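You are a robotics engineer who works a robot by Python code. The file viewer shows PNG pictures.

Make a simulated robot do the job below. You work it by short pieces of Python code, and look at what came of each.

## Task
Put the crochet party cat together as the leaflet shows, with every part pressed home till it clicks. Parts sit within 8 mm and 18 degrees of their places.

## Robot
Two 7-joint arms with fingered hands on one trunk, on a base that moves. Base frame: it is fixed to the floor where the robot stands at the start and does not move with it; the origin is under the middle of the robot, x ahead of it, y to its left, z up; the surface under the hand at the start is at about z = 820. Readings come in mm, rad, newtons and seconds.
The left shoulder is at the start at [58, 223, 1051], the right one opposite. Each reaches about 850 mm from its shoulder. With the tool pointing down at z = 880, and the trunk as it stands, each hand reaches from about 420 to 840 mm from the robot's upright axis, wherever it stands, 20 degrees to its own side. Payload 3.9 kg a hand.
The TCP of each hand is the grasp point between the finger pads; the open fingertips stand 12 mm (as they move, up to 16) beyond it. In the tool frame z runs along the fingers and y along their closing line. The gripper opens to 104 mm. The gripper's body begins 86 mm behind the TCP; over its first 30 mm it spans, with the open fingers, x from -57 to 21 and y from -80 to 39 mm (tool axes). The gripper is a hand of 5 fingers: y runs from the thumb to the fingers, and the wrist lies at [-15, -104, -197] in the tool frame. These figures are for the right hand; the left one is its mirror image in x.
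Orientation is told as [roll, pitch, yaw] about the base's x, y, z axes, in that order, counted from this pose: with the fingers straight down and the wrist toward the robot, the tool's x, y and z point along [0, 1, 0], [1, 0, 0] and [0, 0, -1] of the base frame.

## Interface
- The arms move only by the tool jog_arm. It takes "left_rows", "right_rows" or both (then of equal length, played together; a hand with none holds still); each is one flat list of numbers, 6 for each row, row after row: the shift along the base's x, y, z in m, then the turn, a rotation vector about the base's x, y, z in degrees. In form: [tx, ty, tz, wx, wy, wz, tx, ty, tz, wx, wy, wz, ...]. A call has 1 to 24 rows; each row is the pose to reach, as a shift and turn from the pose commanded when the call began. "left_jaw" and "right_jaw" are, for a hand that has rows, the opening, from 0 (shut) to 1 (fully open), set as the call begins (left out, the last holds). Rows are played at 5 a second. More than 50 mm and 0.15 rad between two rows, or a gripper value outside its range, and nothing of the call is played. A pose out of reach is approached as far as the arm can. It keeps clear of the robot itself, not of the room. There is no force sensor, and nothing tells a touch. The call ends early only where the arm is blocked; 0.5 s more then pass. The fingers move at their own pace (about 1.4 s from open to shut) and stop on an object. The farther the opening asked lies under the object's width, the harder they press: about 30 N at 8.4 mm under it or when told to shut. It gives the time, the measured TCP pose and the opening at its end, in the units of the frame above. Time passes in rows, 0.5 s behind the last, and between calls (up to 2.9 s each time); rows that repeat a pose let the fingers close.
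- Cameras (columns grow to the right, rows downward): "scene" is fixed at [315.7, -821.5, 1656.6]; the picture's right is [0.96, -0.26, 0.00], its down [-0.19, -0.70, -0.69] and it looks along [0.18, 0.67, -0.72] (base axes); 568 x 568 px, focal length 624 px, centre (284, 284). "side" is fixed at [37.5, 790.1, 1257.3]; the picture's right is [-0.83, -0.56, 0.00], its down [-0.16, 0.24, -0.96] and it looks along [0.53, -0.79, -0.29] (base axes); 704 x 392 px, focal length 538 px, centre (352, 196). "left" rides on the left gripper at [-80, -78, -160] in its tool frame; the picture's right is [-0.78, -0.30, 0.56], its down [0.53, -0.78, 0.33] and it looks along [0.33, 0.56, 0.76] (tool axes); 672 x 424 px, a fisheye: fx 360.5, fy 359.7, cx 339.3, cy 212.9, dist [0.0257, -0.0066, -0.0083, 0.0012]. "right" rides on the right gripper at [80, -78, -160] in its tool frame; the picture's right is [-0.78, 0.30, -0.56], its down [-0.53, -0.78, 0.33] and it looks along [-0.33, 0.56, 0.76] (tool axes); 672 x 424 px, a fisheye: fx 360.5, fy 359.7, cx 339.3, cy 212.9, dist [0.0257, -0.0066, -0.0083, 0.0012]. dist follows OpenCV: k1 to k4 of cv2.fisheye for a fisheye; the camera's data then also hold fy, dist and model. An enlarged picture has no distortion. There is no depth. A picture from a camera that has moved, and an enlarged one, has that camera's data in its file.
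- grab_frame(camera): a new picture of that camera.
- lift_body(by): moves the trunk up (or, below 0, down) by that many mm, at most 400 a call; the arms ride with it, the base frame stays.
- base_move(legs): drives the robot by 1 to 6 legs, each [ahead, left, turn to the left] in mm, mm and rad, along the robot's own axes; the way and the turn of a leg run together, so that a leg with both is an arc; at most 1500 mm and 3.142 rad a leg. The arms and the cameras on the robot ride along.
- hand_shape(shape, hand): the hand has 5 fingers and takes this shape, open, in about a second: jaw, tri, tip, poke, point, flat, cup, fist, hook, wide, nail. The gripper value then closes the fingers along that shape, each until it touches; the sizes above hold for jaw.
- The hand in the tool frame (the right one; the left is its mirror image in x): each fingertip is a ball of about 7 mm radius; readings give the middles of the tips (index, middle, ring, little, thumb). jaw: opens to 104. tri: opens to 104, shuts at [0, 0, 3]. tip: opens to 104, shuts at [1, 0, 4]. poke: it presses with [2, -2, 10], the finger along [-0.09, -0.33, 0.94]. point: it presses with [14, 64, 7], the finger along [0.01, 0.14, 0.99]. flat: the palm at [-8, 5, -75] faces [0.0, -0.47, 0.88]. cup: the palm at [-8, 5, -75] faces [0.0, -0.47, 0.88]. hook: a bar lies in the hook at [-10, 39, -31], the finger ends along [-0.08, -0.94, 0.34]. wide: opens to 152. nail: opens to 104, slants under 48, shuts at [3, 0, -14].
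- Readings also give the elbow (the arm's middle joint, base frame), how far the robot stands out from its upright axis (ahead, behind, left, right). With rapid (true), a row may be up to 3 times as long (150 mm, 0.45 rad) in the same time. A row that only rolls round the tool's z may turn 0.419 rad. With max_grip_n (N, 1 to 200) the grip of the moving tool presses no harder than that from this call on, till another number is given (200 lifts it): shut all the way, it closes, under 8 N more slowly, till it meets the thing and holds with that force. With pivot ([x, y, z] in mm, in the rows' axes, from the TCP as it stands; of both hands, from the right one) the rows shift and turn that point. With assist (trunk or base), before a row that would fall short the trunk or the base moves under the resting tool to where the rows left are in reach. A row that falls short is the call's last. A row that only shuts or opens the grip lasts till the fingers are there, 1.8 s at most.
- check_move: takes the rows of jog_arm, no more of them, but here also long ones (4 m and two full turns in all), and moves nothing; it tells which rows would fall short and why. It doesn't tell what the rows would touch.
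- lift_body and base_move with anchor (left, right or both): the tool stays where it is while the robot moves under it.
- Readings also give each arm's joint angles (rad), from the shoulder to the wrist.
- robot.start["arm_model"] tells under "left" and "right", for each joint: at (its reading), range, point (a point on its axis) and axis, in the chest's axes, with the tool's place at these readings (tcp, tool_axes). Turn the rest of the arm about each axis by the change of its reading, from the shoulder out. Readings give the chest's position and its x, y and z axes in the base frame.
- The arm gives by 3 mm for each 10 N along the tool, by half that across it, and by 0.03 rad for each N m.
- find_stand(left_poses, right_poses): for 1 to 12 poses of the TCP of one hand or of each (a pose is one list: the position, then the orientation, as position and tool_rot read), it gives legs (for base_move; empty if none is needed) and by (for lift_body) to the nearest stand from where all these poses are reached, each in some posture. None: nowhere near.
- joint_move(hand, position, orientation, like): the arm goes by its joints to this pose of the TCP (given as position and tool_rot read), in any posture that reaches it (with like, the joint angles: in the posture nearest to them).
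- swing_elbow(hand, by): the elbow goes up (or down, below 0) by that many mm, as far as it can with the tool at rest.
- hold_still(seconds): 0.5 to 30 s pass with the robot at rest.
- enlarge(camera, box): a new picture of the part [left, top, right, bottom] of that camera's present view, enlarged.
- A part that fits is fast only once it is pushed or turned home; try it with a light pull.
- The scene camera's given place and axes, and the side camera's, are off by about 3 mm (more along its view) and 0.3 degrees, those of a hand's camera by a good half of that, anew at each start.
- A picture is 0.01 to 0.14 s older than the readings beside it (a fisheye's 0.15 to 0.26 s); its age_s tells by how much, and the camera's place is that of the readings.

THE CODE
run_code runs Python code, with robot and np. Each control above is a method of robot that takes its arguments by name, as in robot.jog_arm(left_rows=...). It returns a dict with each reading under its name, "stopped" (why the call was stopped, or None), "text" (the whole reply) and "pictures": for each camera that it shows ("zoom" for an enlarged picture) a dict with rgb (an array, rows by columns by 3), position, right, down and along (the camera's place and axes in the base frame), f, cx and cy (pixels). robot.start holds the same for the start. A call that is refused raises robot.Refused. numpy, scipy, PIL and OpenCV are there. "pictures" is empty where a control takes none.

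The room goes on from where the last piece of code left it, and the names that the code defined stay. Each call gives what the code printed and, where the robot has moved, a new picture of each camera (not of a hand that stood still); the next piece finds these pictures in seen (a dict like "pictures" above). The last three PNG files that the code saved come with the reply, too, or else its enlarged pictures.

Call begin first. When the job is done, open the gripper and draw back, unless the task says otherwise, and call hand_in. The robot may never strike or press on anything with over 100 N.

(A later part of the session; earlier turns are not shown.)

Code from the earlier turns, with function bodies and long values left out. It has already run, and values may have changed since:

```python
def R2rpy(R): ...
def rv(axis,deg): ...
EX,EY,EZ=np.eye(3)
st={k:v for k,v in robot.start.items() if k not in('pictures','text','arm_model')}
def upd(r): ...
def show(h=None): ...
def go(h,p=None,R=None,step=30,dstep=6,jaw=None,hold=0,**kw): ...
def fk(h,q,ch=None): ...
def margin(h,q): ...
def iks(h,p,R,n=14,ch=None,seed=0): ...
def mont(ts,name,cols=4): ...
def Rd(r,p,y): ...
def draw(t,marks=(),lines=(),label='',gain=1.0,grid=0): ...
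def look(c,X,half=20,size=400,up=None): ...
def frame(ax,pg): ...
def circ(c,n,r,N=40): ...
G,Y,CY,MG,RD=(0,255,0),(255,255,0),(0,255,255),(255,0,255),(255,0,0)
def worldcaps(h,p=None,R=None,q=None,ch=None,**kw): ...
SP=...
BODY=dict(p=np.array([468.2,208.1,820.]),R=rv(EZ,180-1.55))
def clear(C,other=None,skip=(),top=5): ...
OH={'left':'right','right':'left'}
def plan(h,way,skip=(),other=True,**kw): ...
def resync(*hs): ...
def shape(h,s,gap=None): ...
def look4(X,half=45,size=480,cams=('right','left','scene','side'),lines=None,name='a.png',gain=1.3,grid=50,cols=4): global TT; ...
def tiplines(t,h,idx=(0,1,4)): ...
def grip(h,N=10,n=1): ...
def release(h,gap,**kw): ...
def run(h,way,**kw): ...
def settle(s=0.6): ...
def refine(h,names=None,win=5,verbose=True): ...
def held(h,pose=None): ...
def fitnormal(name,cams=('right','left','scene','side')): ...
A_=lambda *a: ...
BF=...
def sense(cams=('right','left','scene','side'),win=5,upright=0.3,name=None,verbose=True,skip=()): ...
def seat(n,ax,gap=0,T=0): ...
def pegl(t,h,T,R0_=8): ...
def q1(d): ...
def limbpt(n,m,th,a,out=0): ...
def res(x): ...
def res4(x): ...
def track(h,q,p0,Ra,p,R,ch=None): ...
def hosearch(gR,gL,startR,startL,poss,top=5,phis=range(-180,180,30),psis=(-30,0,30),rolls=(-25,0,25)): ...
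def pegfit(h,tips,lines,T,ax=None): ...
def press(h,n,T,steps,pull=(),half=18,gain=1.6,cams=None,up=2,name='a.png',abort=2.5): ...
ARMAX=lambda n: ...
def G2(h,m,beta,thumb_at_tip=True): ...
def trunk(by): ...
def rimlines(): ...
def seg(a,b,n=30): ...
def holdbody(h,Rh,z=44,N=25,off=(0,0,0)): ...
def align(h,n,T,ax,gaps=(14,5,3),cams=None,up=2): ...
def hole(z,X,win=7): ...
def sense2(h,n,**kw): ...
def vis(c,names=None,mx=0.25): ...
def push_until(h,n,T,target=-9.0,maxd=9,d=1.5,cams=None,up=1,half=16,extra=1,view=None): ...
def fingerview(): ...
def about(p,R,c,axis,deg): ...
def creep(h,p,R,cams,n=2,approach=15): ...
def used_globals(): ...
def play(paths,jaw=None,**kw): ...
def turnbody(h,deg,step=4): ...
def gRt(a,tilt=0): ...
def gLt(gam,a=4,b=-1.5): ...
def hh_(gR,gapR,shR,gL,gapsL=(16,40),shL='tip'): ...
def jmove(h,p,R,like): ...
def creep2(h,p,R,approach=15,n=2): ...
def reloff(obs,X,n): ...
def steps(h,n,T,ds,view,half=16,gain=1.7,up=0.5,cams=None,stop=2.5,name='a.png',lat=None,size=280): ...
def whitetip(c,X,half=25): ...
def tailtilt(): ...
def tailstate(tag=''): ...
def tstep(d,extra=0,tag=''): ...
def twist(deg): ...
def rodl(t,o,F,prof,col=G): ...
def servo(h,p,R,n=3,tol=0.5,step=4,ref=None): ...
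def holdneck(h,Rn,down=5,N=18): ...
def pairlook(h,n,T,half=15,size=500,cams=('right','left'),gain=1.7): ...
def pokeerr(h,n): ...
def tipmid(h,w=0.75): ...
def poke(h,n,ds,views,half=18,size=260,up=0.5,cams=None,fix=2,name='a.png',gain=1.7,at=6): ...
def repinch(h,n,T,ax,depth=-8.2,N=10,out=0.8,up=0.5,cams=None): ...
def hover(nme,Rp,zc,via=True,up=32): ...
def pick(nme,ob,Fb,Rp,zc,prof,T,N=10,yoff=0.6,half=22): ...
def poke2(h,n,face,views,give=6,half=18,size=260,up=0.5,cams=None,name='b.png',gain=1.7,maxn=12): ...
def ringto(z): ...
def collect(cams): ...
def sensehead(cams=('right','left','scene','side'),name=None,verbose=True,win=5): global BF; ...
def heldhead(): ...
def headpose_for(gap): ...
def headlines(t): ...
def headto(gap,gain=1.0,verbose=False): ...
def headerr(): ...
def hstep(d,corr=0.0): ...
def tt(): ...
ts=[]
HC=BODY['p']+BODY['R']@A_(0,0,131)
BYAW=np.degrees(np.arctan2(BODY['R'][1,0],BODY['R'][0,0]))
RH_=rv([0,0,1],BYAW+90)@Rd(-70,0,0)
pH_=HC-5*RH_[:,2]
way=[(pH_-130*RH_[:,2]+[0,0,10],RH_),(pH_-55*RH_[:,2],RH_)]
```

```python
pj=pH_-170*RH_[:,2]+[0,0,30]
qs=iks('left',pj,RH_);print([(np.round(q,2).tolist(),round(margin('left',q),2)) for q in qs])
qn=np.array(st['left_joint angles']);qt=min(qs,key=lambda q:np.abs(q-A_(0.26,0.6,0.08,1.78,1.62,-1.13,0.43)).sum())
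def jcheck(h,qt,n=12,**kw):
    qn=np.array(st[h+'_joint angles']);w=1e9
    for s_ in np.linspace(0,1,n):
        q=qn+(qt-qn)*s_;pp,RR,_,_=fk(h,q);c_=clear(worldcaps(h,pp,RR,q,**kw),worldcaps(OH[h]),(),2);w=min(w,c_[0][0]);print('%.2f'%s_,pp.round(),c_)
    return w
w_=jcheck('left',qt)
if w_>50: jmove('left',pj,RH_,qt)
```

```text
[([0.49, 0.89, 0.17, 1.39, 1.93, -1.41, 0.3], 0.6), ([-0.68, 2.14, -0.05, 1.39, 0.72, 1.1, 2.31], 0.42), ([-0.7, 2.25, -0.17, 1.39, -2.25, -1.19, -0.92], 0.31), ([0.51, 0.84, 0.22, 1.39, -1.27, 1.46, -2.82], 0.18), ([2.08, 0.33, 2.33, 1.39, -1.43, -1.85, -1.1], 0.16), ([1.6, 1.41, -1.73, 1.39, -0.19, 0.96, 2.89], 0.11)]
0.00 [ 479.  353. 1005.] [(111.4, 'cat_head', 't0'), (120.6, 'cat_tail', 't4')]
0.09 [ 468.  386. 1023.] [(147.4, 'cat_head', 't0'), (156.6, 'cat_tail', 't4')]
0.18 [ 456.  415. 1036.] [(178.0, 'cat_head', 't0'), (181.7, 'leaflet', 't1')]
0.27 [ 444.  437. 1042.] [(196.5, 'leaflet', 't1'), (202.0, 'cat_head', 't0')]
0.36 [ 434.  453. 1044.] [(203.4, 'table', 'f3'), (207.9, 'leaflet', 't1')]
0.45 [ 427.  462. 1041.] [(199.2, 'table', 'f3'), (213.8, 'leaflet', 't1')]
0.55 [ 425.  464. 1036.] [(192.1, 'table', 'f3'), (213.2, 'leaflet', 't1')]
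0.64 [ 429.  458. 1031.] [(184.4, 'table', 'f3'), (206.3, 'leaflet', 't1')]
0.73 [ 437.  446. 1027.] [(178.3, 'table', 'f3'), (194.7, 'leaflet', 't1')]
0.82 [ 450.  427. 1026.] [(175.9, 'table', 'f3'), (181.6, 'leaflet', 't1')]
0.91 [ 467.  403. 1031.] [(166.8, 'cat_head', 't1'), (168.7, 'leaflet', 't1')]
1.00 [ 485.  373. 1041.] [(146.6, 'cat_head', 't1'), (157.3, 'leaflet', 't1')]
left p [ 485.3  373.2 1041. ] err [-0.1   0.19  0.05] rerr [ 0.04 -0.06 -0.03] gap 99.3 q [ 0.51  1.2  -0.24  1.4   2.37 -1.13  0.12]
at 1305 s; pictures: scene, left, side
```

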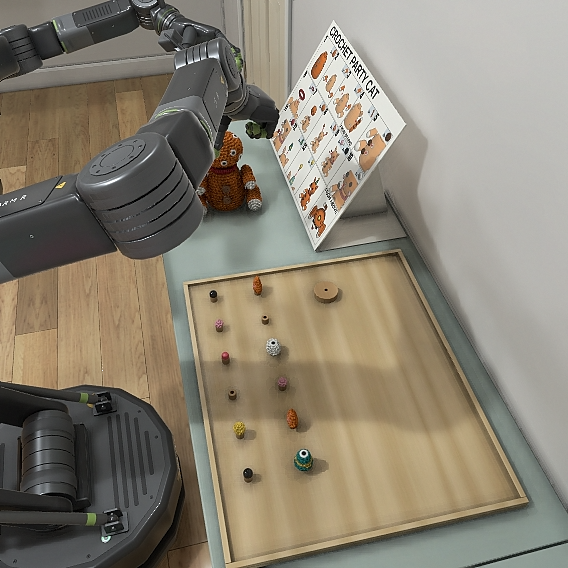

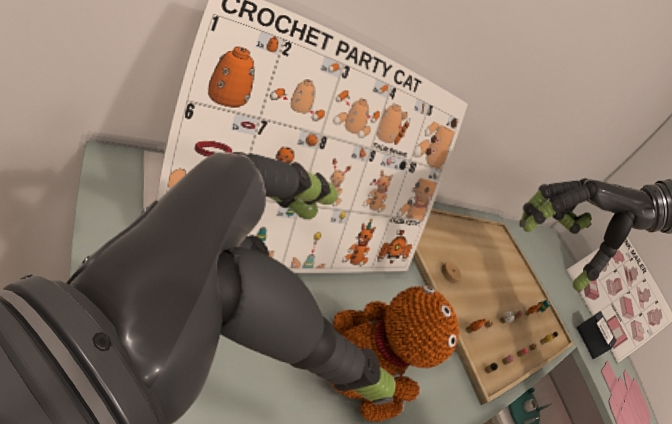

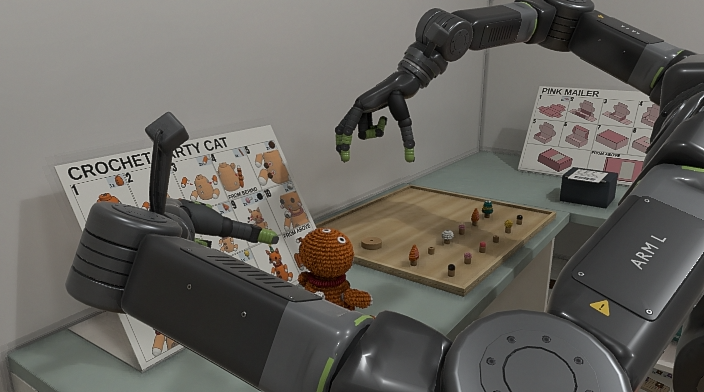

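```python
plan('left',way+[(pH_,RH_)],gap=100,shape='tri')
run('left',way,step=20);settle();sense(name='a.png');show('left')
for n in ('hearL','hearR','heyeL','heyeR','hchkL','hchkR','hmuz'):
    try:
        nn=fitnormal(n)
        if nn is not None: print('   body frame',BODY['R'].T@nn,'model',BF[n][1])
    except Exception as e: print(n,e)
look4(HC,half=90,size=500,lines=lambda t:tiplines(t,'left'),name='b.png')
```

```text
left [ 482.57  335.53 1007.27] ik True mg 0.50 [(101.2, 'cat_head', 't1'), (106.4, 'cat_tail', 't4'), (131.0, 'cat_ring', 't1'), (137.5, 'body', 't1')]
left [477.25 265.25 971.61] ik True mg 0.54 [(33.0, 'cat_head', 't4'), (49.6, 'cat_tail', 't4'), (63.5, 'cat_ring', 't1'), (67.1, 'cat_armL', 't1')]
left [473.34 213.72 952.8 ] ik True mg 0.65 [(4.3, 'cat_head', 'f2'), (16.2, 'cat_tail', 'f3'), (23.3, 'cat_ring', 'f2'), (28.3, 'body', 'f2')]
every row is in reach
seen right:headtop right:hearL right:heyeL right:heyeR left:headtop left:hearR scene:hearL scene:heyeL scene:hchkL scene:hmuz side:headtop side:hearR +2 static
body [473.19 209.26 820.09] rpy [  0.08   0.1  -94.29] moved [-0.02  0.05  0.    0.02  0.01  0.04] {'right': [0.85, -0.16, -1.39], 'left': [-0.86, 1.13, 0.57]}
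left p [475.7 265.6 972.7] err [-1.55  0.35  1.09] rerr [0.05 0.11 0.03] gap 99.3 q [ 0.35  1.12 -0.31  1.69  2.26 -0.8   0.16]
hearL 2 n [ 0.5  -0.04  0.86] elev 59.8 az -4.8 r 3.52 rms 0.11
   body frame [0.   0.5  0.86] model [0.   0.51 0.86]
hearR 2 n [-0.51  0.02  0.86] elev 59.5 az 177.3 r 3.57 rms 0.07
   body frame [ 0.01 -0.51  0.86] model [ 0.   -0.51  0.86]
heyeL 2 n [ 0.34 -0.9   0.26] elev 15.3 az -69.2 r 3.72 rms 0.48
   body frame [0.87 0.41 0.27] model [0.9  0.41 0.14]
heyeR 1 n [-0.52 -0.84  0.17] elev 9.8 az -121.8 r 3.52 rms 0.13
   body frame [ 0.87 -0.46  0.17] model [ 0.9  -0.41  0.14]
hchkL 1 n [ 0.69 -0.71 -0.13] elev -7.6 az -45.7 r 3.50 rms 0.13
   body frame [ 0.66  0.74 -0.13] model [ 0.64  0.75 -0.14]
hmuz 1 n [-0.12 -0.99 -0.05] elev -3.0 az -97.2 r 3.60 rms 0.57
   body frame [ 1.   -0.05 -0.05] model [ 0.99  0.   -0.14]
at 1307 s; pictures: scene, left, side, a.png, b.png
```

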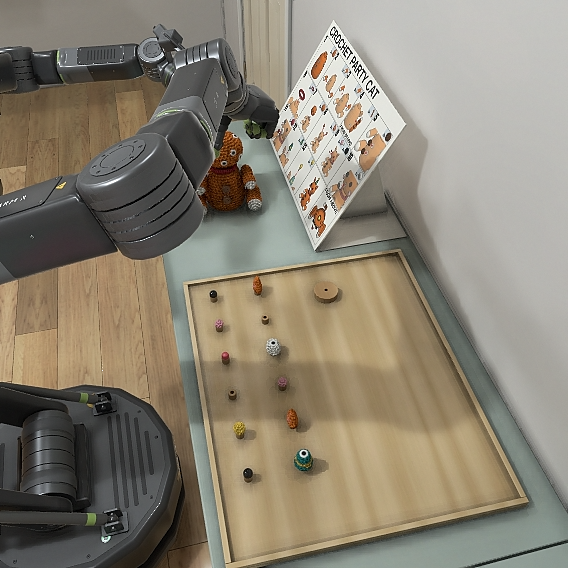

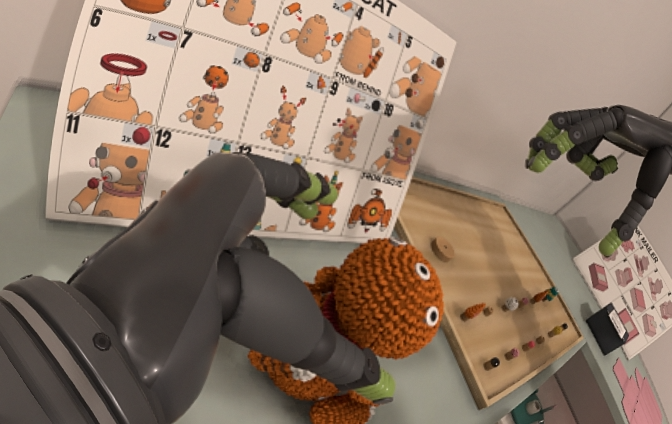

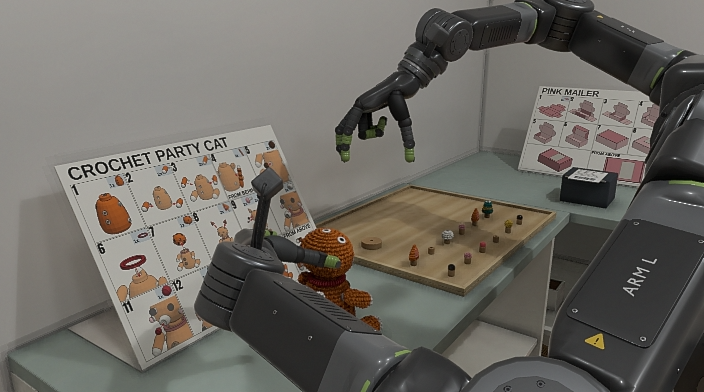

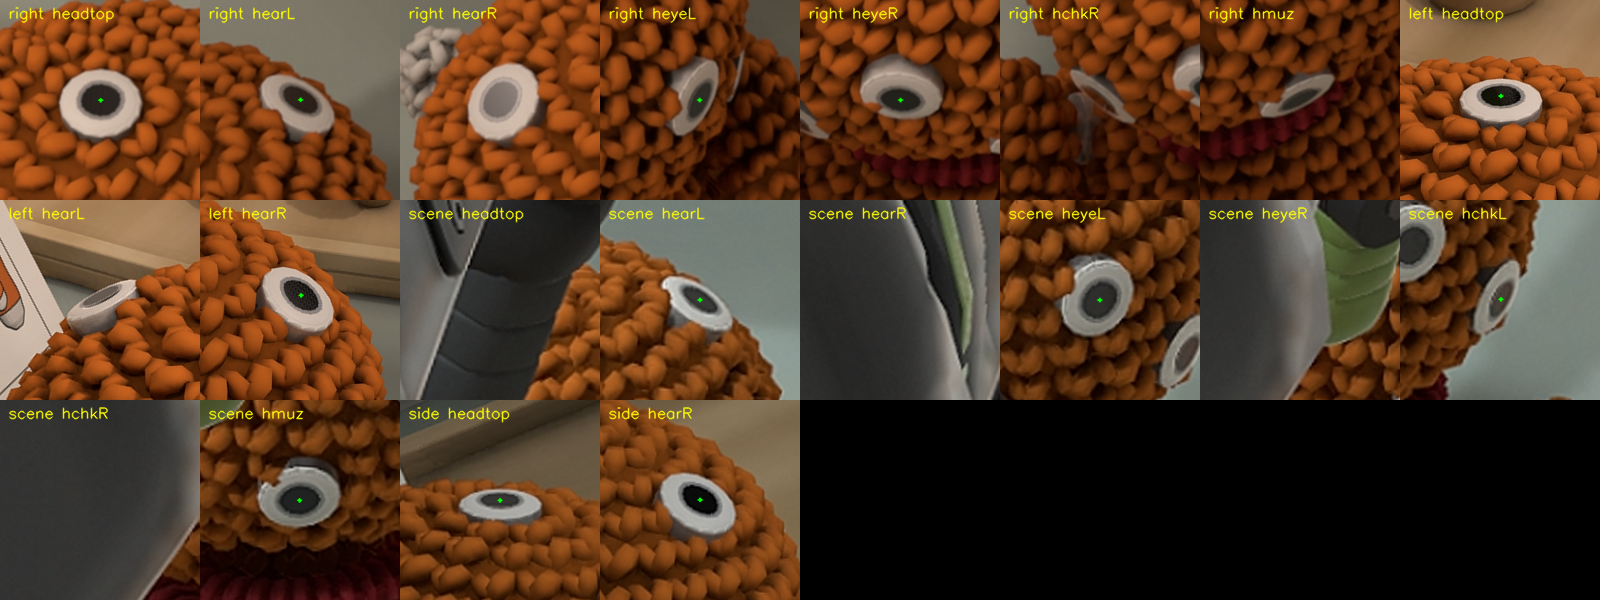

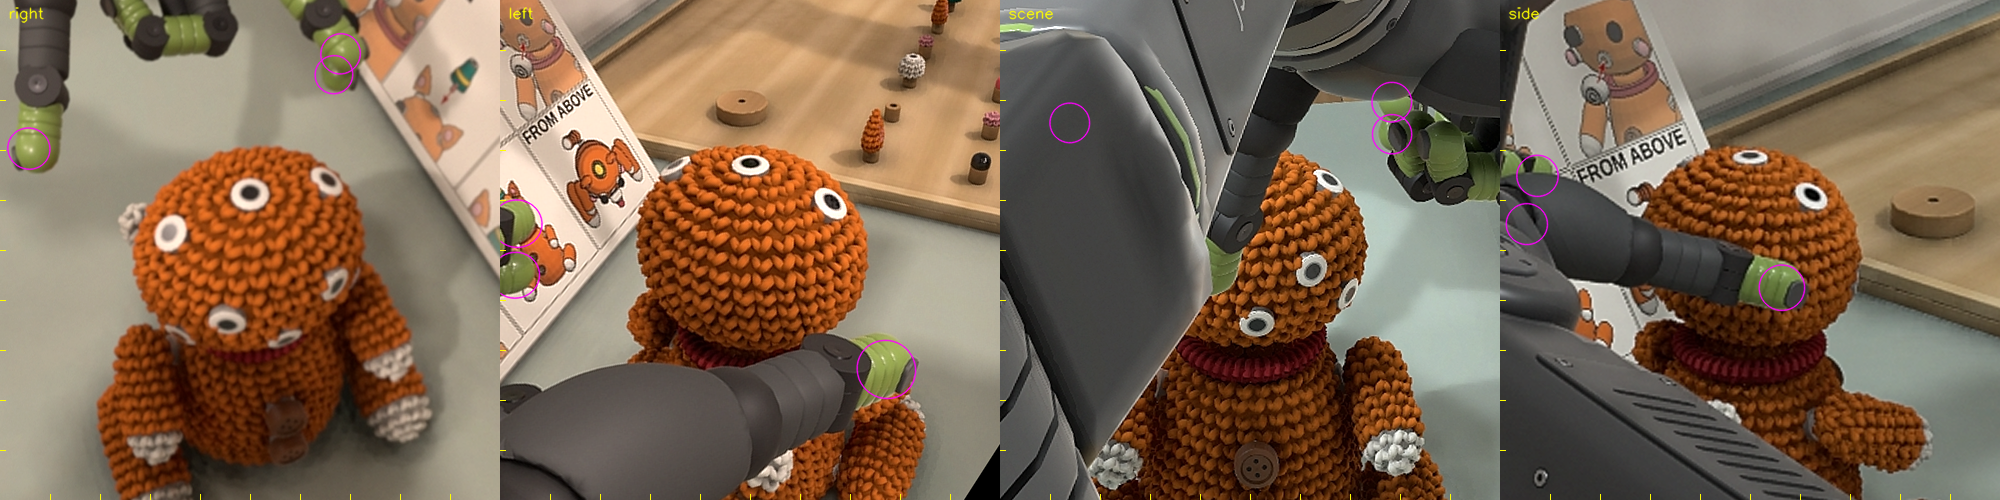

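```python
HC=BODY['p']+BODY['R']@A_(0,0,130.8);pH_=HC-6*RH_[:,2]
creep('left',pH_,RH_,cams=('left','right','scene','side'),n=1,approach=20)
sense();look4(HC,half=80,size=500,lines=lambda t:tiplines(t,'left',(0,1,2,3,4)),name='b.png')
```

```text
err [ 0.27  0.06 -0.5 ]
final err [ 0.27  0.06 -0.5 ]
seen right:headtop right:hearL right:heyeL right:heyeR left:headtop left:hearR scene:hearL scene:heyeL scene:hchkL scene:hmuz side:headtop side:hearR +2 static
body [473.18 209.28 820.08] rpy [  0.08   0.11 -94.27] moved [ 0.    0.02  0.    0.01 -0.   -0.  ] {'right': [0.9, -0.21, -1.53], 'left': [-1.03, 0.36, -0.88]}
at 1311 s; pictures: scene, left, side, z.png, b.png
```

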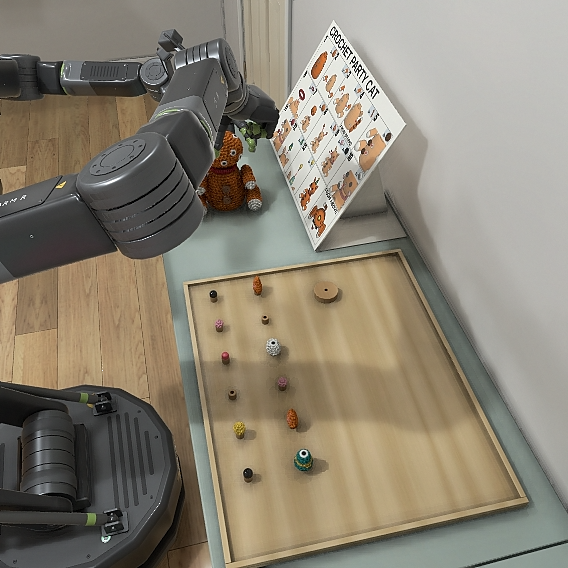

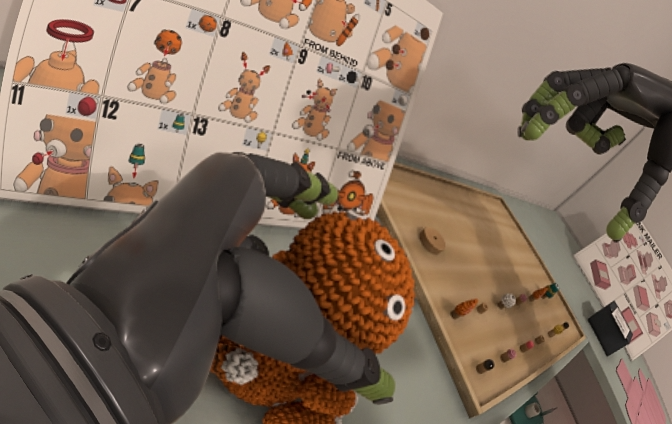

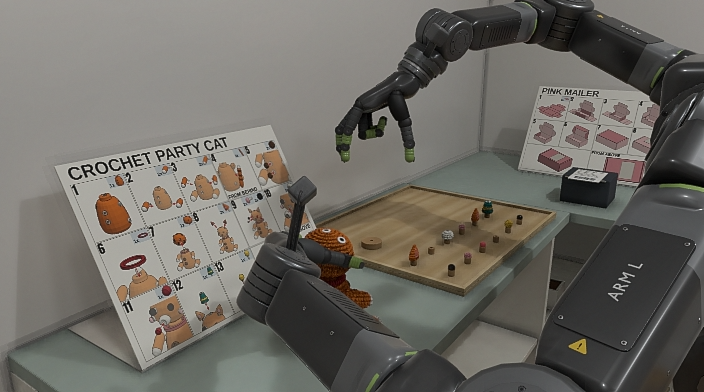

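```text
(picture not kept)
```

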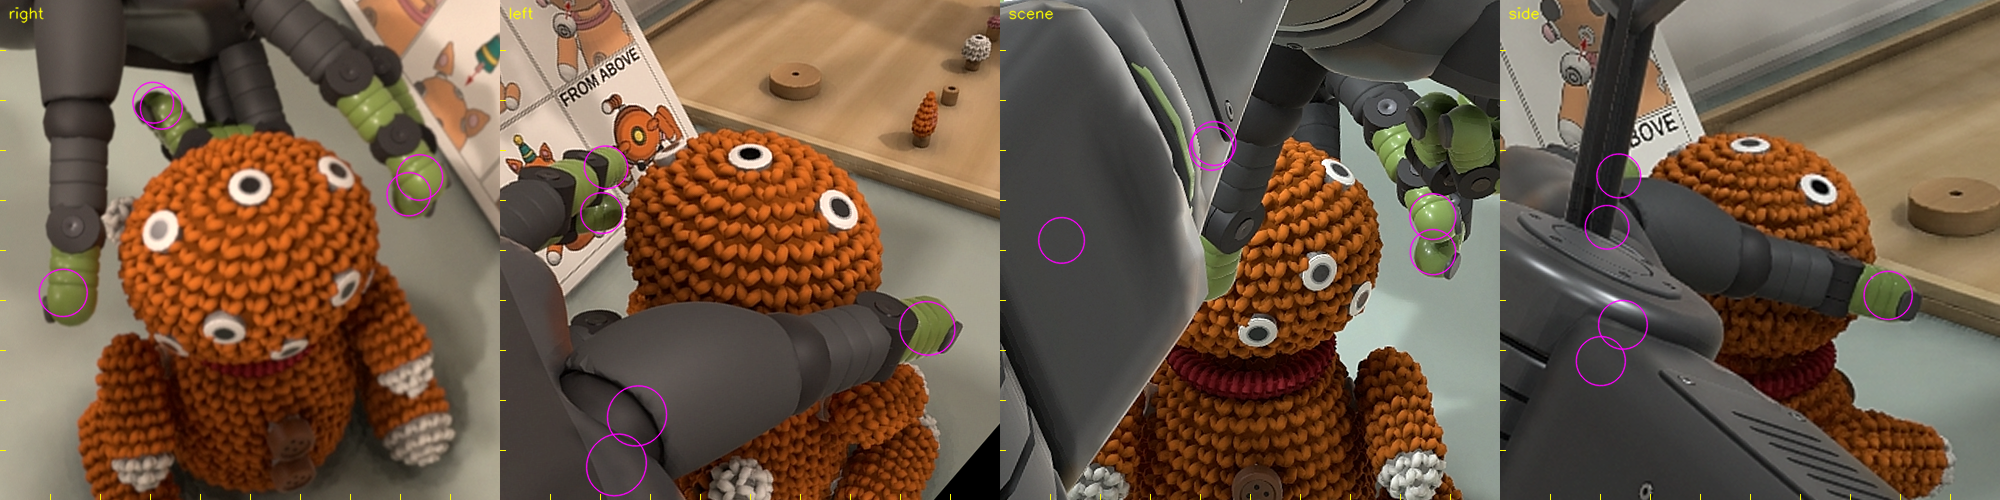

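```python
grip('left',5);sense();grip('left',18);settle();sense();show('left')
look4(HC,half=80,size=420,lines=lambda t:tiplines(t,'left',(0,1,4)),name='b.png')
# plan ears
FWD=A_(1,0,0)
def placepose(n,ax_b,Rp,Fb,off,gap,T=8):
    """tool pose for a part picked with Rp (part frame Fb, peg base at tool + off in world axes at the pick)"""
    H=(Rp.T@off,Rp.T@Fb);o,F=seat(n,BODY['R']@ax_b,gap,T);R=F@H[1].T;return o-R@H[0],R
Fe=frame(A_(-1,0,0),A_(0,0,-1))
for n in ('hearL','hearR'):
  for r in (-30,-15,0,15,30):
    for pt in (0,):
        Rp=Rd(r,pt,0);off=A_(0,0,-10)+3.7*Rp[:,2]
        p,R=placepose(n,FWD,Rp,Fe,off,-8)
        qs=iks('right',p,R,n=8);qp=iks('right',SP['ear1']-[0,0,15],Rp,n=6)
        print(n,r,np.degrees(R2rpy(R)).round(),[(np.round(q,1).tolist(),round(margin('right',q),2)) for q in qs[:2]],'pick',[round(margin('right',q),2) for q in qp[:2]],clear(worldcaps('right',p,R,qs[0] if qs else None,gap=14,shape='tip'),worldcaps('left'),(),3))
print(st['right_joint angles'])
```

```text
left gap 85.0 [[-8.1, 43.2, 4.3], [8.9, 44.2, 4.4], [25.4, -6.3, -64.2], [36.5, -6.4, -68.8], [0.2, -51.7, 3.7]]
seen right:headtop right:hearL right:hearR right:heyeL right:heyeR left:headtop left:hearR scene:hearL scene:heyeL scene:hchkL scene:hmuz side:headtop side:hearR +2 static
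body [472.87 209.17 820.3 ] rpy [  0.47   0.11 -93.82] moved [-0.31 -0.12  0.22 -0.03 -0.39  0.45] {'right': [1.04, -0.18, -1.53], 'left': [-0.9, 0.63, -0.61]}
left gap 81.3 [[-9.1, 42.2, 4.2], [9.7, 41.5, 4.0], [25.1, -3.4, -65.6], [36.8, -5.7, -70.0], [0.2, -49.4, 3.5]]
seen right:headtop right:hearL right:hearR right:heyeL right:heyeR left:headtop left:hearR scene:hearL scene:heyeL scene:hchkL scene:hmuz side:headtop side:hearR +2 static
body [472.67 209.44 820.3 ] rpy [  0.43   0.02 -94.56] moved [-0.2   0.27 -0.   -0.09  0.04 -0.74] {'right': [1.03, -0.05, -1.72], 'left': [-1.03, 0.32, -0.78]}
left p [474.3 214.7 954. ] err [-0.41  0.36  0.68] rerr [ 0.23  0.24 -0.05] gap 81.3 q [ 0.38  1.07 -0.43  1.78  2.15 -0.66  0.24]
hearL -30 [ 0. -0. 85.] [([1.8, -0.2, -1.8, 0.9, -1.0, 0.9, 2.6], 0.24), ([1.6, -0.2, -1.3, 0.9, 1.6, -1.2, -0.5], 0.23)] pick [0.44, 0.32] [(5.0, 'cat_head', 't4'), (10.9, 'OTHER', 't0'), (63.4, 'body', 't4')]
hearL -15 [15. -0. 85.] [([1.7, -0.3, -1.6, 0.4, -0.9, 1.3, 2.4], 0.07), ([1.6, -0.4, -1.1, 0.4, 1.8, -1.4, -0.7], 0.05)] pick [0.55, 0.42] [(5.1, 'cat_head', 't4'), (10.9, 'OTHER', 'f0'), (63.4, 'body', 't4')]
hearL 0 [30. -0. 85.] [] pick [0.55, 0.46] [(5.1, 'cat_head', 't4'), (9.1, 'OTHER', 'f0'), (63.4, 'body', 't4')]
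hearL 15 [45. -0. 85.] [] pick [0.5, 0.37] [(5.1, 'cat_head', 't4'), (7.0, 'OTHER', 'f0'), (56.5, 'leaflet', 'wr')]
hearL 30 [60. -0. 85.] [] pick [0.5, 0.5] [(4.6, 'OTHER', 'f0'), (5.1, 'cat_head', 't4'), (9.6, 'leaflet', 'wr')]
hearR -30 [-61.  -0.  85.] [([1.4, -0.1, -1.5, 1.8, 0.2, -1.3, 0.1], 0.31), ([0.5, -0.4, -0.9, 1.8, 2.9, 1.3, 2.2], 0.0)] pick [0.44, 0.32] [(4.6, 'OTHER', 'f0'), (5.1, 'cat_head', 't4'), (63.2, 'body', 't4')]
hearR -15 [-46.  -0.  85.] [([1.5, -0.1, -1.5, 1.8, 0.6, -1.2, 0.2], 0.34), ([1.1, -0.2, -1.2, 1.8, -2.8, 1.4, 2.9], 0.03)] pick [0.55, 0.42] [(5.1, 'cat_head', 't4'), (6.7, 'OTHER', 'f0'), (63.3, 'body', 't4')]
hearR 0 [-31.  -0.  85.] [([1.6, -0.0, -1.5, 1.6, 0.9, -1.1, 0.1], 0.36), ([1.2, -0.2, -1.1, 1.6, -2.5, 1.4, 2.9], 0.1)] pick [0.55, 0.46] [(5.1, 'cat_head', 't4'), (8.6, 'OTHER', 'f0'), (63.4, 'body', 't4')]
hearR 15 [-16.  -0.  85.] [([1.6, -0.0, -1.4, 1.5, 1.3, -1.1, -0.0], 0.36), ([2.4, -0.3, -2.4, 1.5, -0.1, 0.2, 2.3], 0.07)] pick [0.5, 0.37] [(5.1, 'cat_head', 't4'), (10.2, 'OTHER', 'f0'), (63.4, 'body', 't4')]
hearR 30 [-1. -0. 85.] [([1.6, -0.1, -1.4, 1.3, 1.5, -1.1, -0.2], 0.33), ([2.1, -0.2, -2.1, 1.3, -0.5, 0.6, 2.6], 0.23)] pick [0.5, 0.5] [(5.0, 'cat_head', 't4'), (11.6, 'OTHER', 'f0'), (63.4, 'body', 't4')]
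[2.061, 0.393, -1.806, 1.71, 1.628, -0.84, 0.96]
at 1315 s; pictures: scene, left, side, z.png, b.png
```

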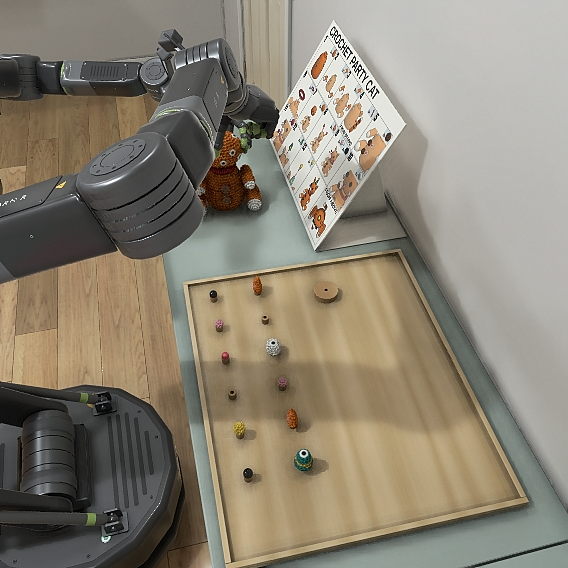

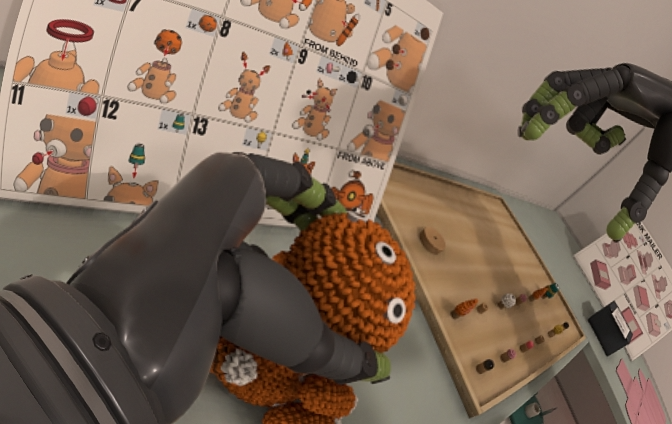

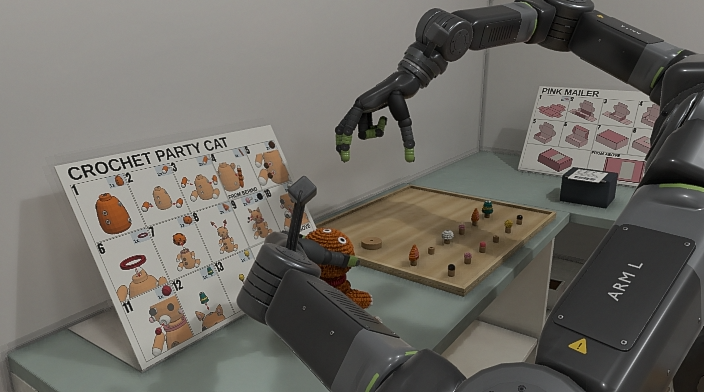

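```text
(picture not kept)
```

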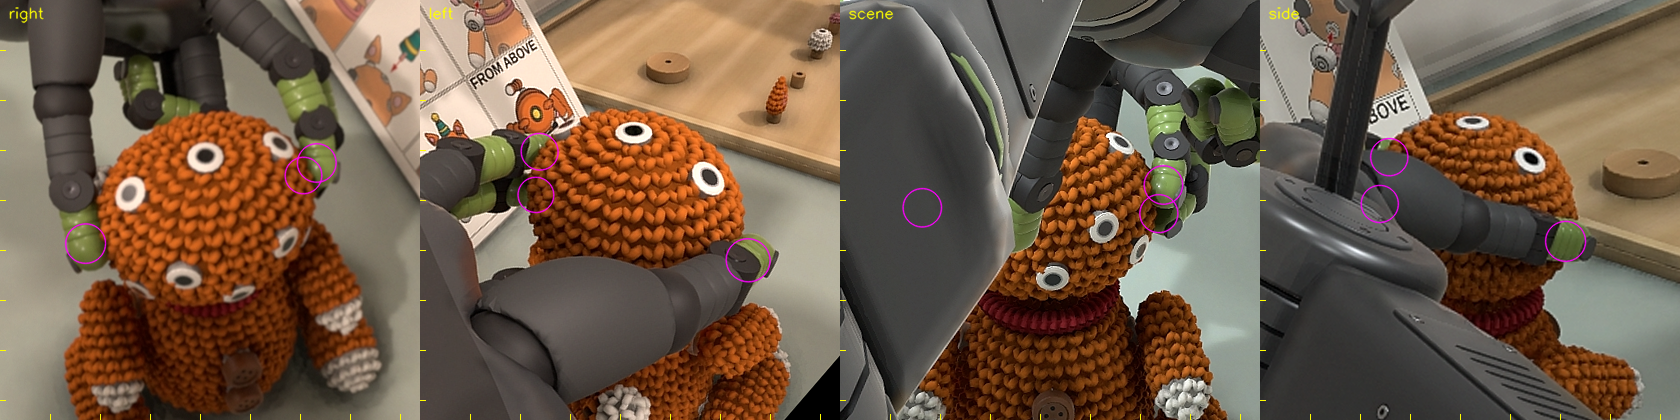

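```python
go('right',[470,-20,1040],Rd(15,0,10));shape('right','tip',36)
Rp=Rd(15,0,0)
way=hover('ear1',Rp,851,via=False,up=34)
run('right',way[-2:]);settle();refine('right');show('right')
ob=A_(*SP['ear1'][:2],841.0)
def earlines(t,o,F,col=G):
    L=[]
    for d,a,b in ((0,12,7),(-10,10.5,6.2),(-20,6,4),(-28,2,2)):
        th=np.linspace(0,2*np.pi,40);L.append((o+F[:,1]*d+np.outer(b*np.cos(th),F[:,0])+np.outer(a*np.sin(th),F[:,2]),col))
    return L
look4(ob+[0,0,10],half=25,size=560,cams=('right','left','scene','side'),gain=1.4,lines=lambda t:earlines(t,ob,Fe)+[(circ(ob-[0,0,13],EZ,6.35),CY)],cols=2)
```

```text
right [473.61 -73.52 954.57] ik True mg 0.43 [(75.2, 'ear1', 't0'), (104.2, 'eye1', 't4'), (109.2, 'rim', 't0'), (117.0, 'tray', 't0')]
right [473.61 -73.52 888.57] ik True mg 0.44 [(15.7, 'ear1', 't0'), (51.0, 'tray', 't0'), (51.3, 'rim', 't0'), (51.8, 'eye1', 't4')]
every row is in reach
right p [474.2 -71.3 888.9] err [0.59 2.22 0.33] rerr [0.13 0.23 0.23] gap 35.1 q [ 1.87  0.63 -2.11  2.06  0.79 -0.9   1.89]
at 1322 s; pictures: scene, right, side, a.png
```

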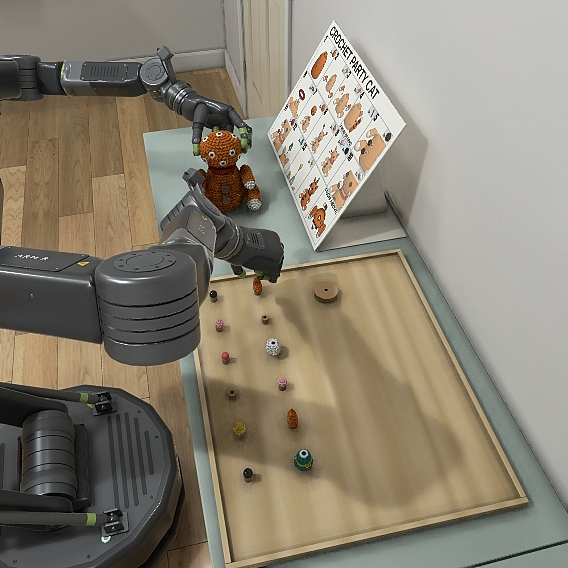

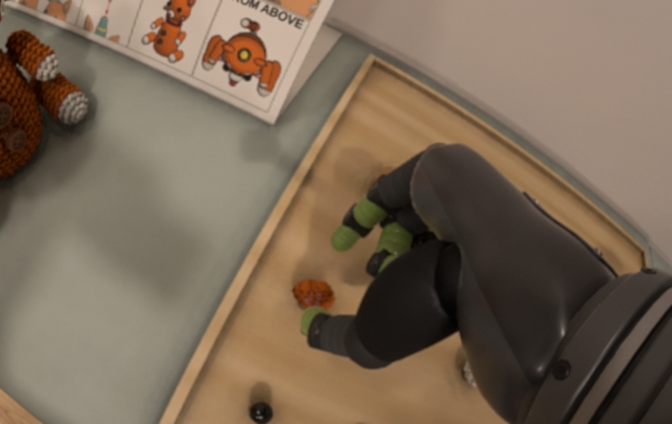

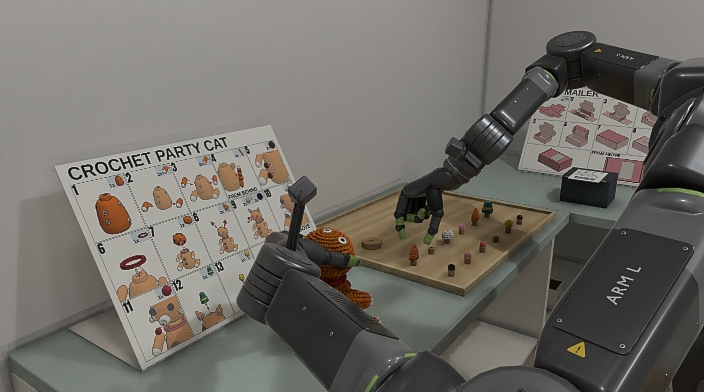

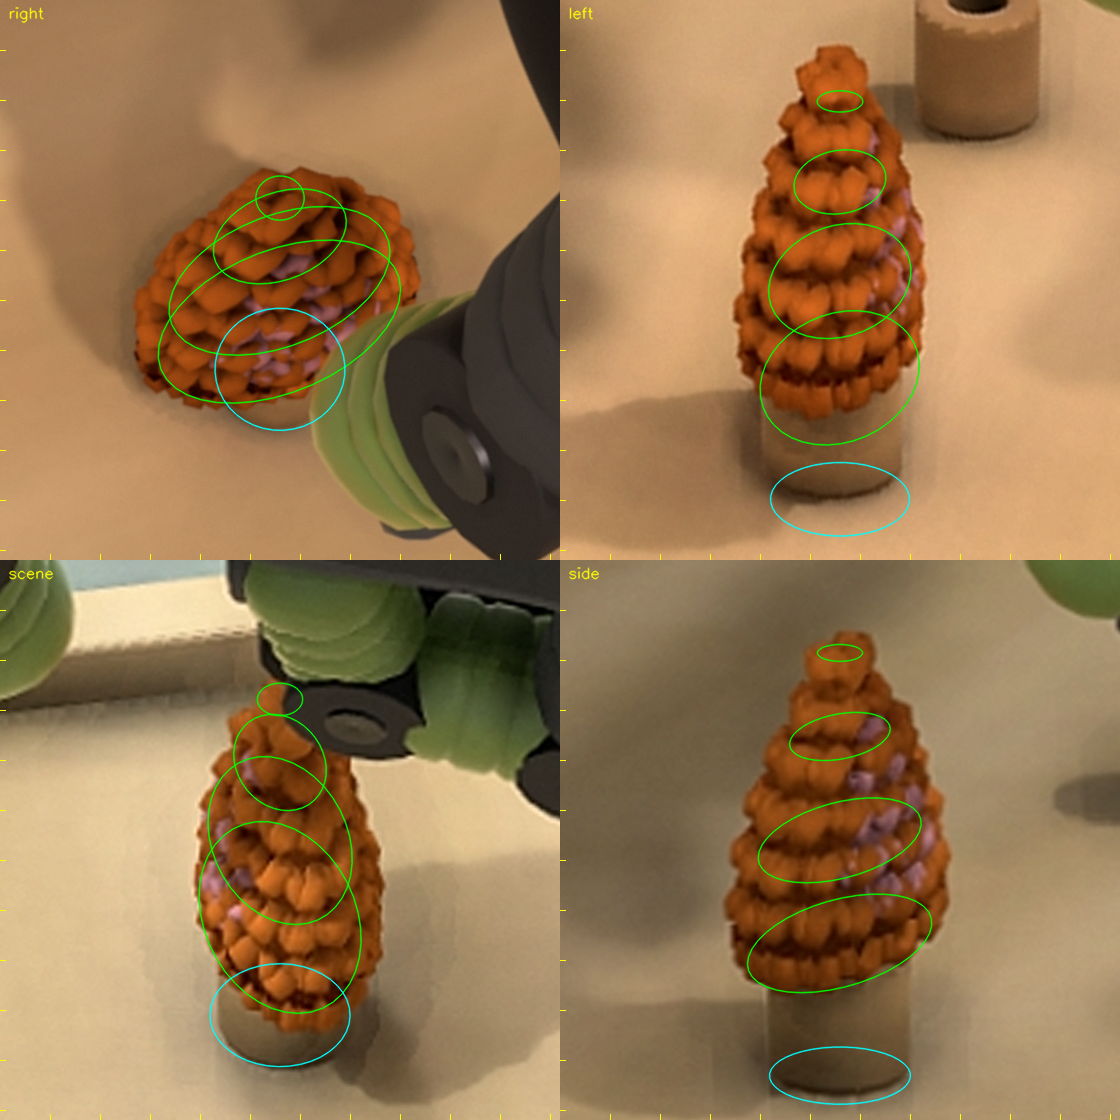

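```python
ob=A_(473.9,-72.6,841.0)
EPROF=[(0,8),(-10,7.5),(-20,5),(-28,2)]
pick('ear1',ob,Fe,Rp,851,EPROF,8,N=12,half=25)
```

```text
final err [ 0.07 -0.41 -0.19]
right gap 6.4 [[1.6, 8.4, 4.5], [-9.4, -4.0, -55.0], [-24.8, -5.4, -61.8], [-36.1, -7.6, -67.2], [-1.5, -16.2, 2.7]]
right gap 5.1 [[1.3, 7.7, 5.3], [-8.6, -1.9, -58.2], [-24.6, -4.8, -64.9], [-36.9, -5.9, -69.3], [-1.0, -14.9, 2.4]]
4.4 [[4.4, 7.2, 4.8], [-8.7, -1.7, -59.3], [-24.6, -4.8, -64.9], [-36.9, -5.9, -69.3], [-3.7, -13.6, 1.6]]
at 1332 s; pictures: scene, right, side, b.png, a.png
```

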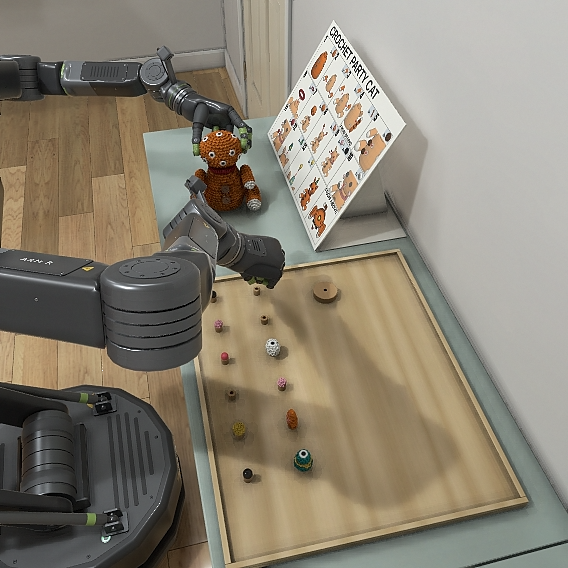

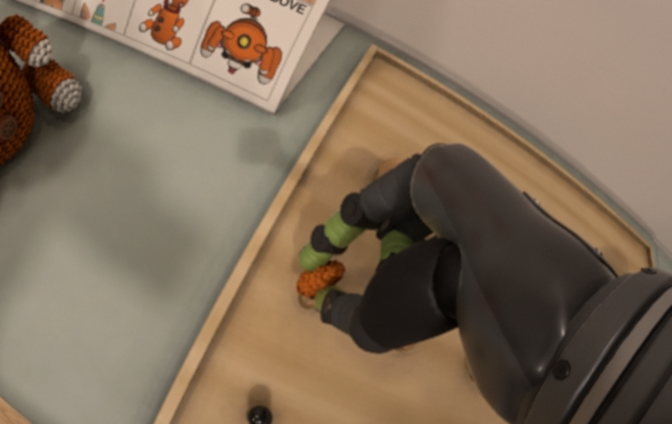

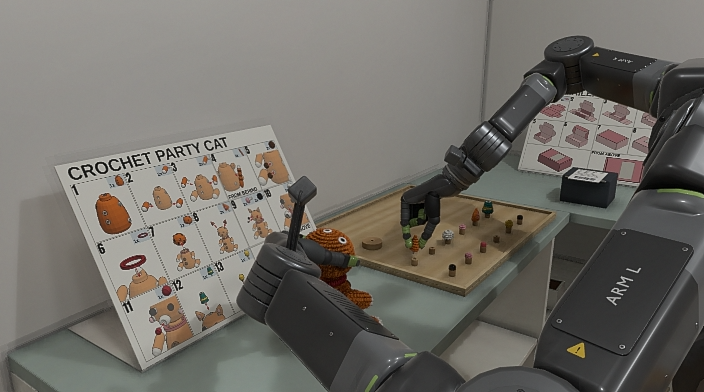

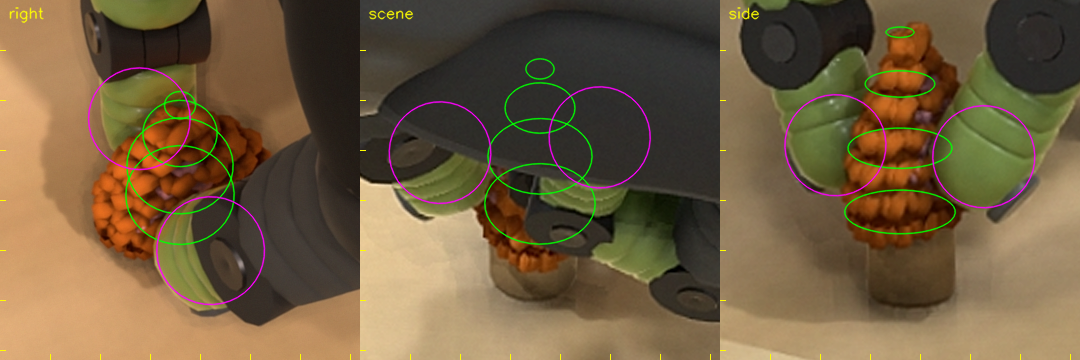

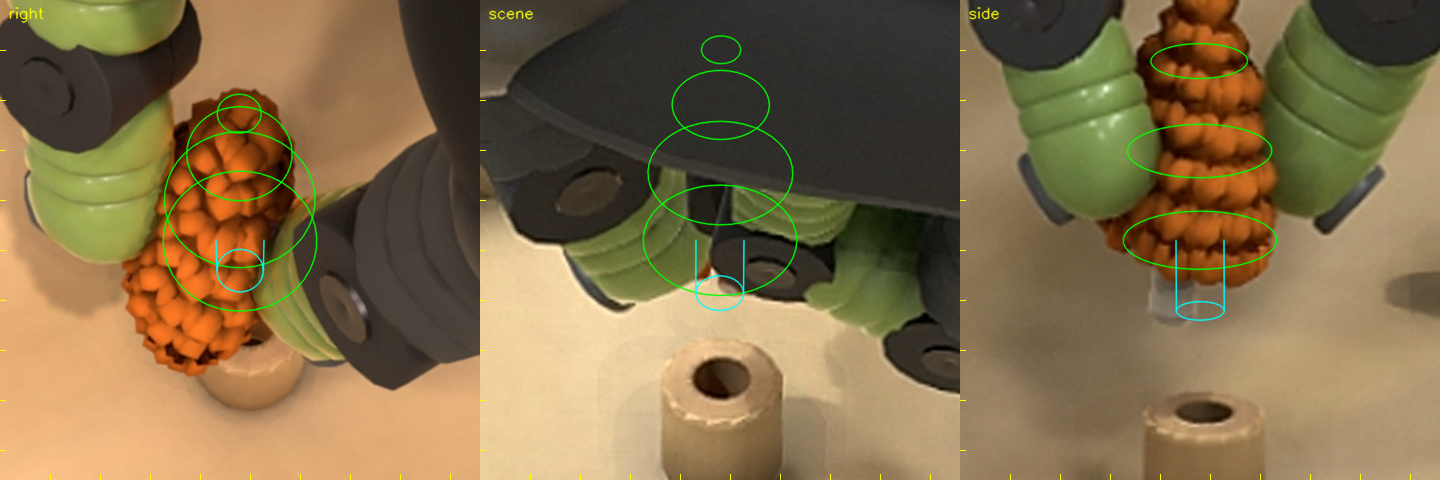

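```python
for i in range(3):
    settle(1.0);print(st['right_finger_gap'],st['right_fingertips'][0],st['right_fingertips'][4])
sense(cams=('left','scene','side'),verbose=True)
o2,F2=held('right');look4(o2,half=25,size=560,gain=1.5,cams=('right','left','scene','side'),lines=lambda t:pegl(t,'right',8,8),cols=2)
```

```text
5.2 [6.3, 4.2, 4.7] [-10.5, -14.2, 1.5]
5.9 [1.7, 5.8, 4.1] [-7.3, -15.6, 2.6]
6.1 [1.8, 4.6, 2.1] [-11.1, -13.7, 1.0]
seen left:headtop left:hearR scene:headtop scene:hearL scene:hearR scene:heyeL scene:heyeR scene:hchkL scene:hchkR scene:hmuz side:headtop side:hearR +0 static
body [471.65 209.63 820.31] rpy [  0.32   0.05 -94.82] moved [-1.01  0.2   0.01  0.04  0.1  -0.26] {'left': [-0.95, 0.09, -0.81]}
at 1335 s; pictures: scene, side, z.png, a.png
```

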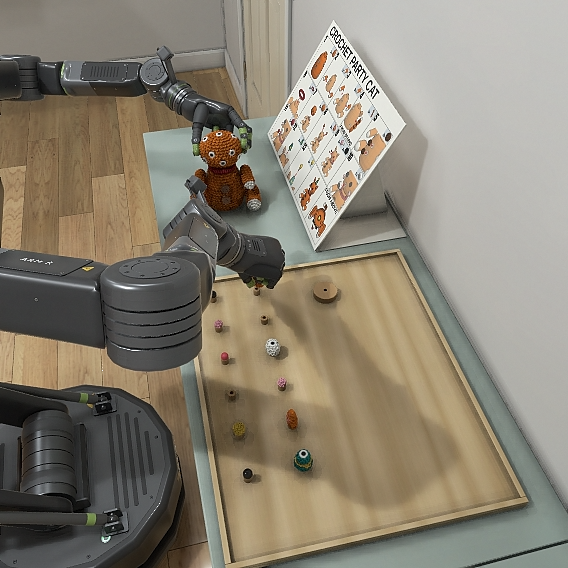

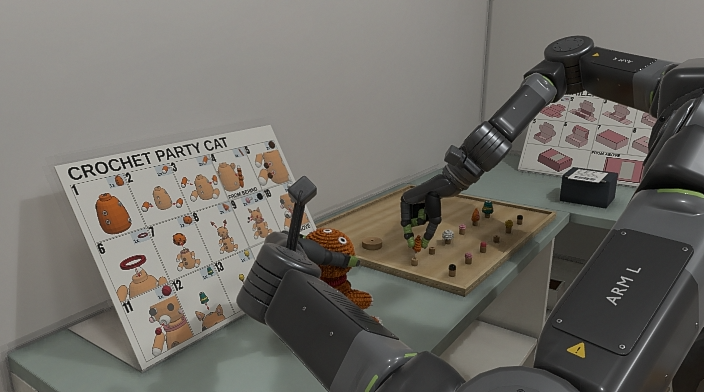

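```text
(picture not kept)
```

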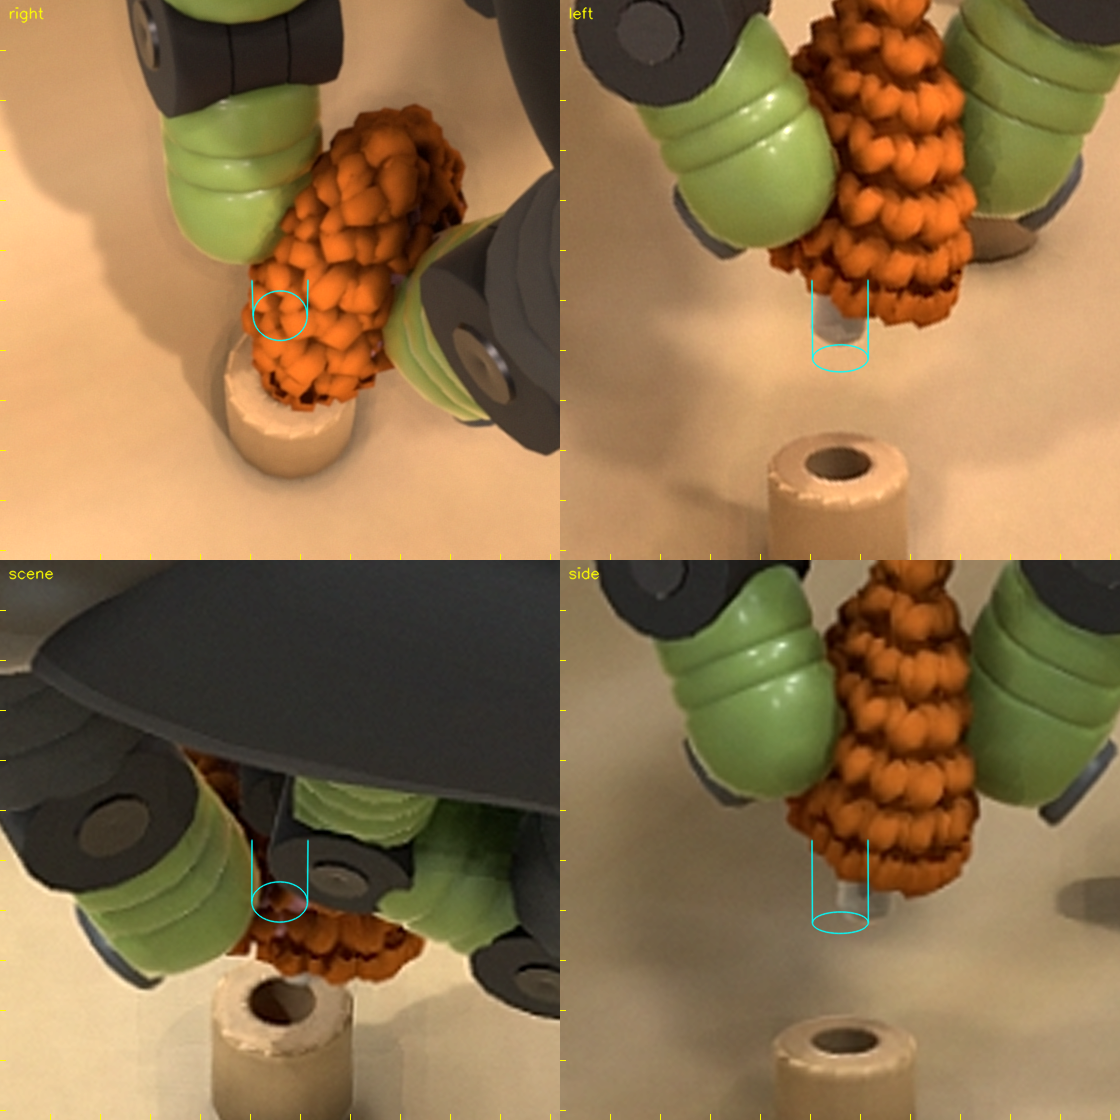

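```python
grip('right',5)
for i in range(3):
    settle(0.7);print(st['right_finger_gap'],st['right_fingertips'][0],st['right_fingertips'][4],'L',st['left_fingertips'][0],st['left_fingertips'][1],st['left_fingertips'][4])
o2,F2=held('right');look4(o2,half=25,size=560,gain=1.5,cams=('right','left','scene','side'),lines=lambda t:pegl(t,'right',8,8),cols=2)
```

```text
right gap 7.3 [[1.5, 5.7, 4.3], [-9.3, -2.6, -58.0], [-24.6, -4.8, -64.9], [-36.9, -5.9, -69.3], [-6.9, -17.8, 1.6]]
6.6 [1.5, 5.7, 4.3] [-6.2, -15.7, 1.5] L [-9.7, 40.6, 3.7] [9.7, 41.5, 4.0] [-0.2, -51.1, 3.7]
6.6 [1.5, 5.7, 4.3] [-6.2, -15.7, 1.5] L [-9.7, 40.6, 3.7] [9.7, 41.5, 4.0] [-0.2, -51.1, 3.7]
6.6 [1.5, 5.7, 4.3] [-6.2, -15.7, 1.5] L [-9.7, 40.6, 3.7] [9.7, 41.5, 4.0] [-0.2, -51.1, 3.7]
at 1339 s; pictures: scene, side, a.png
```

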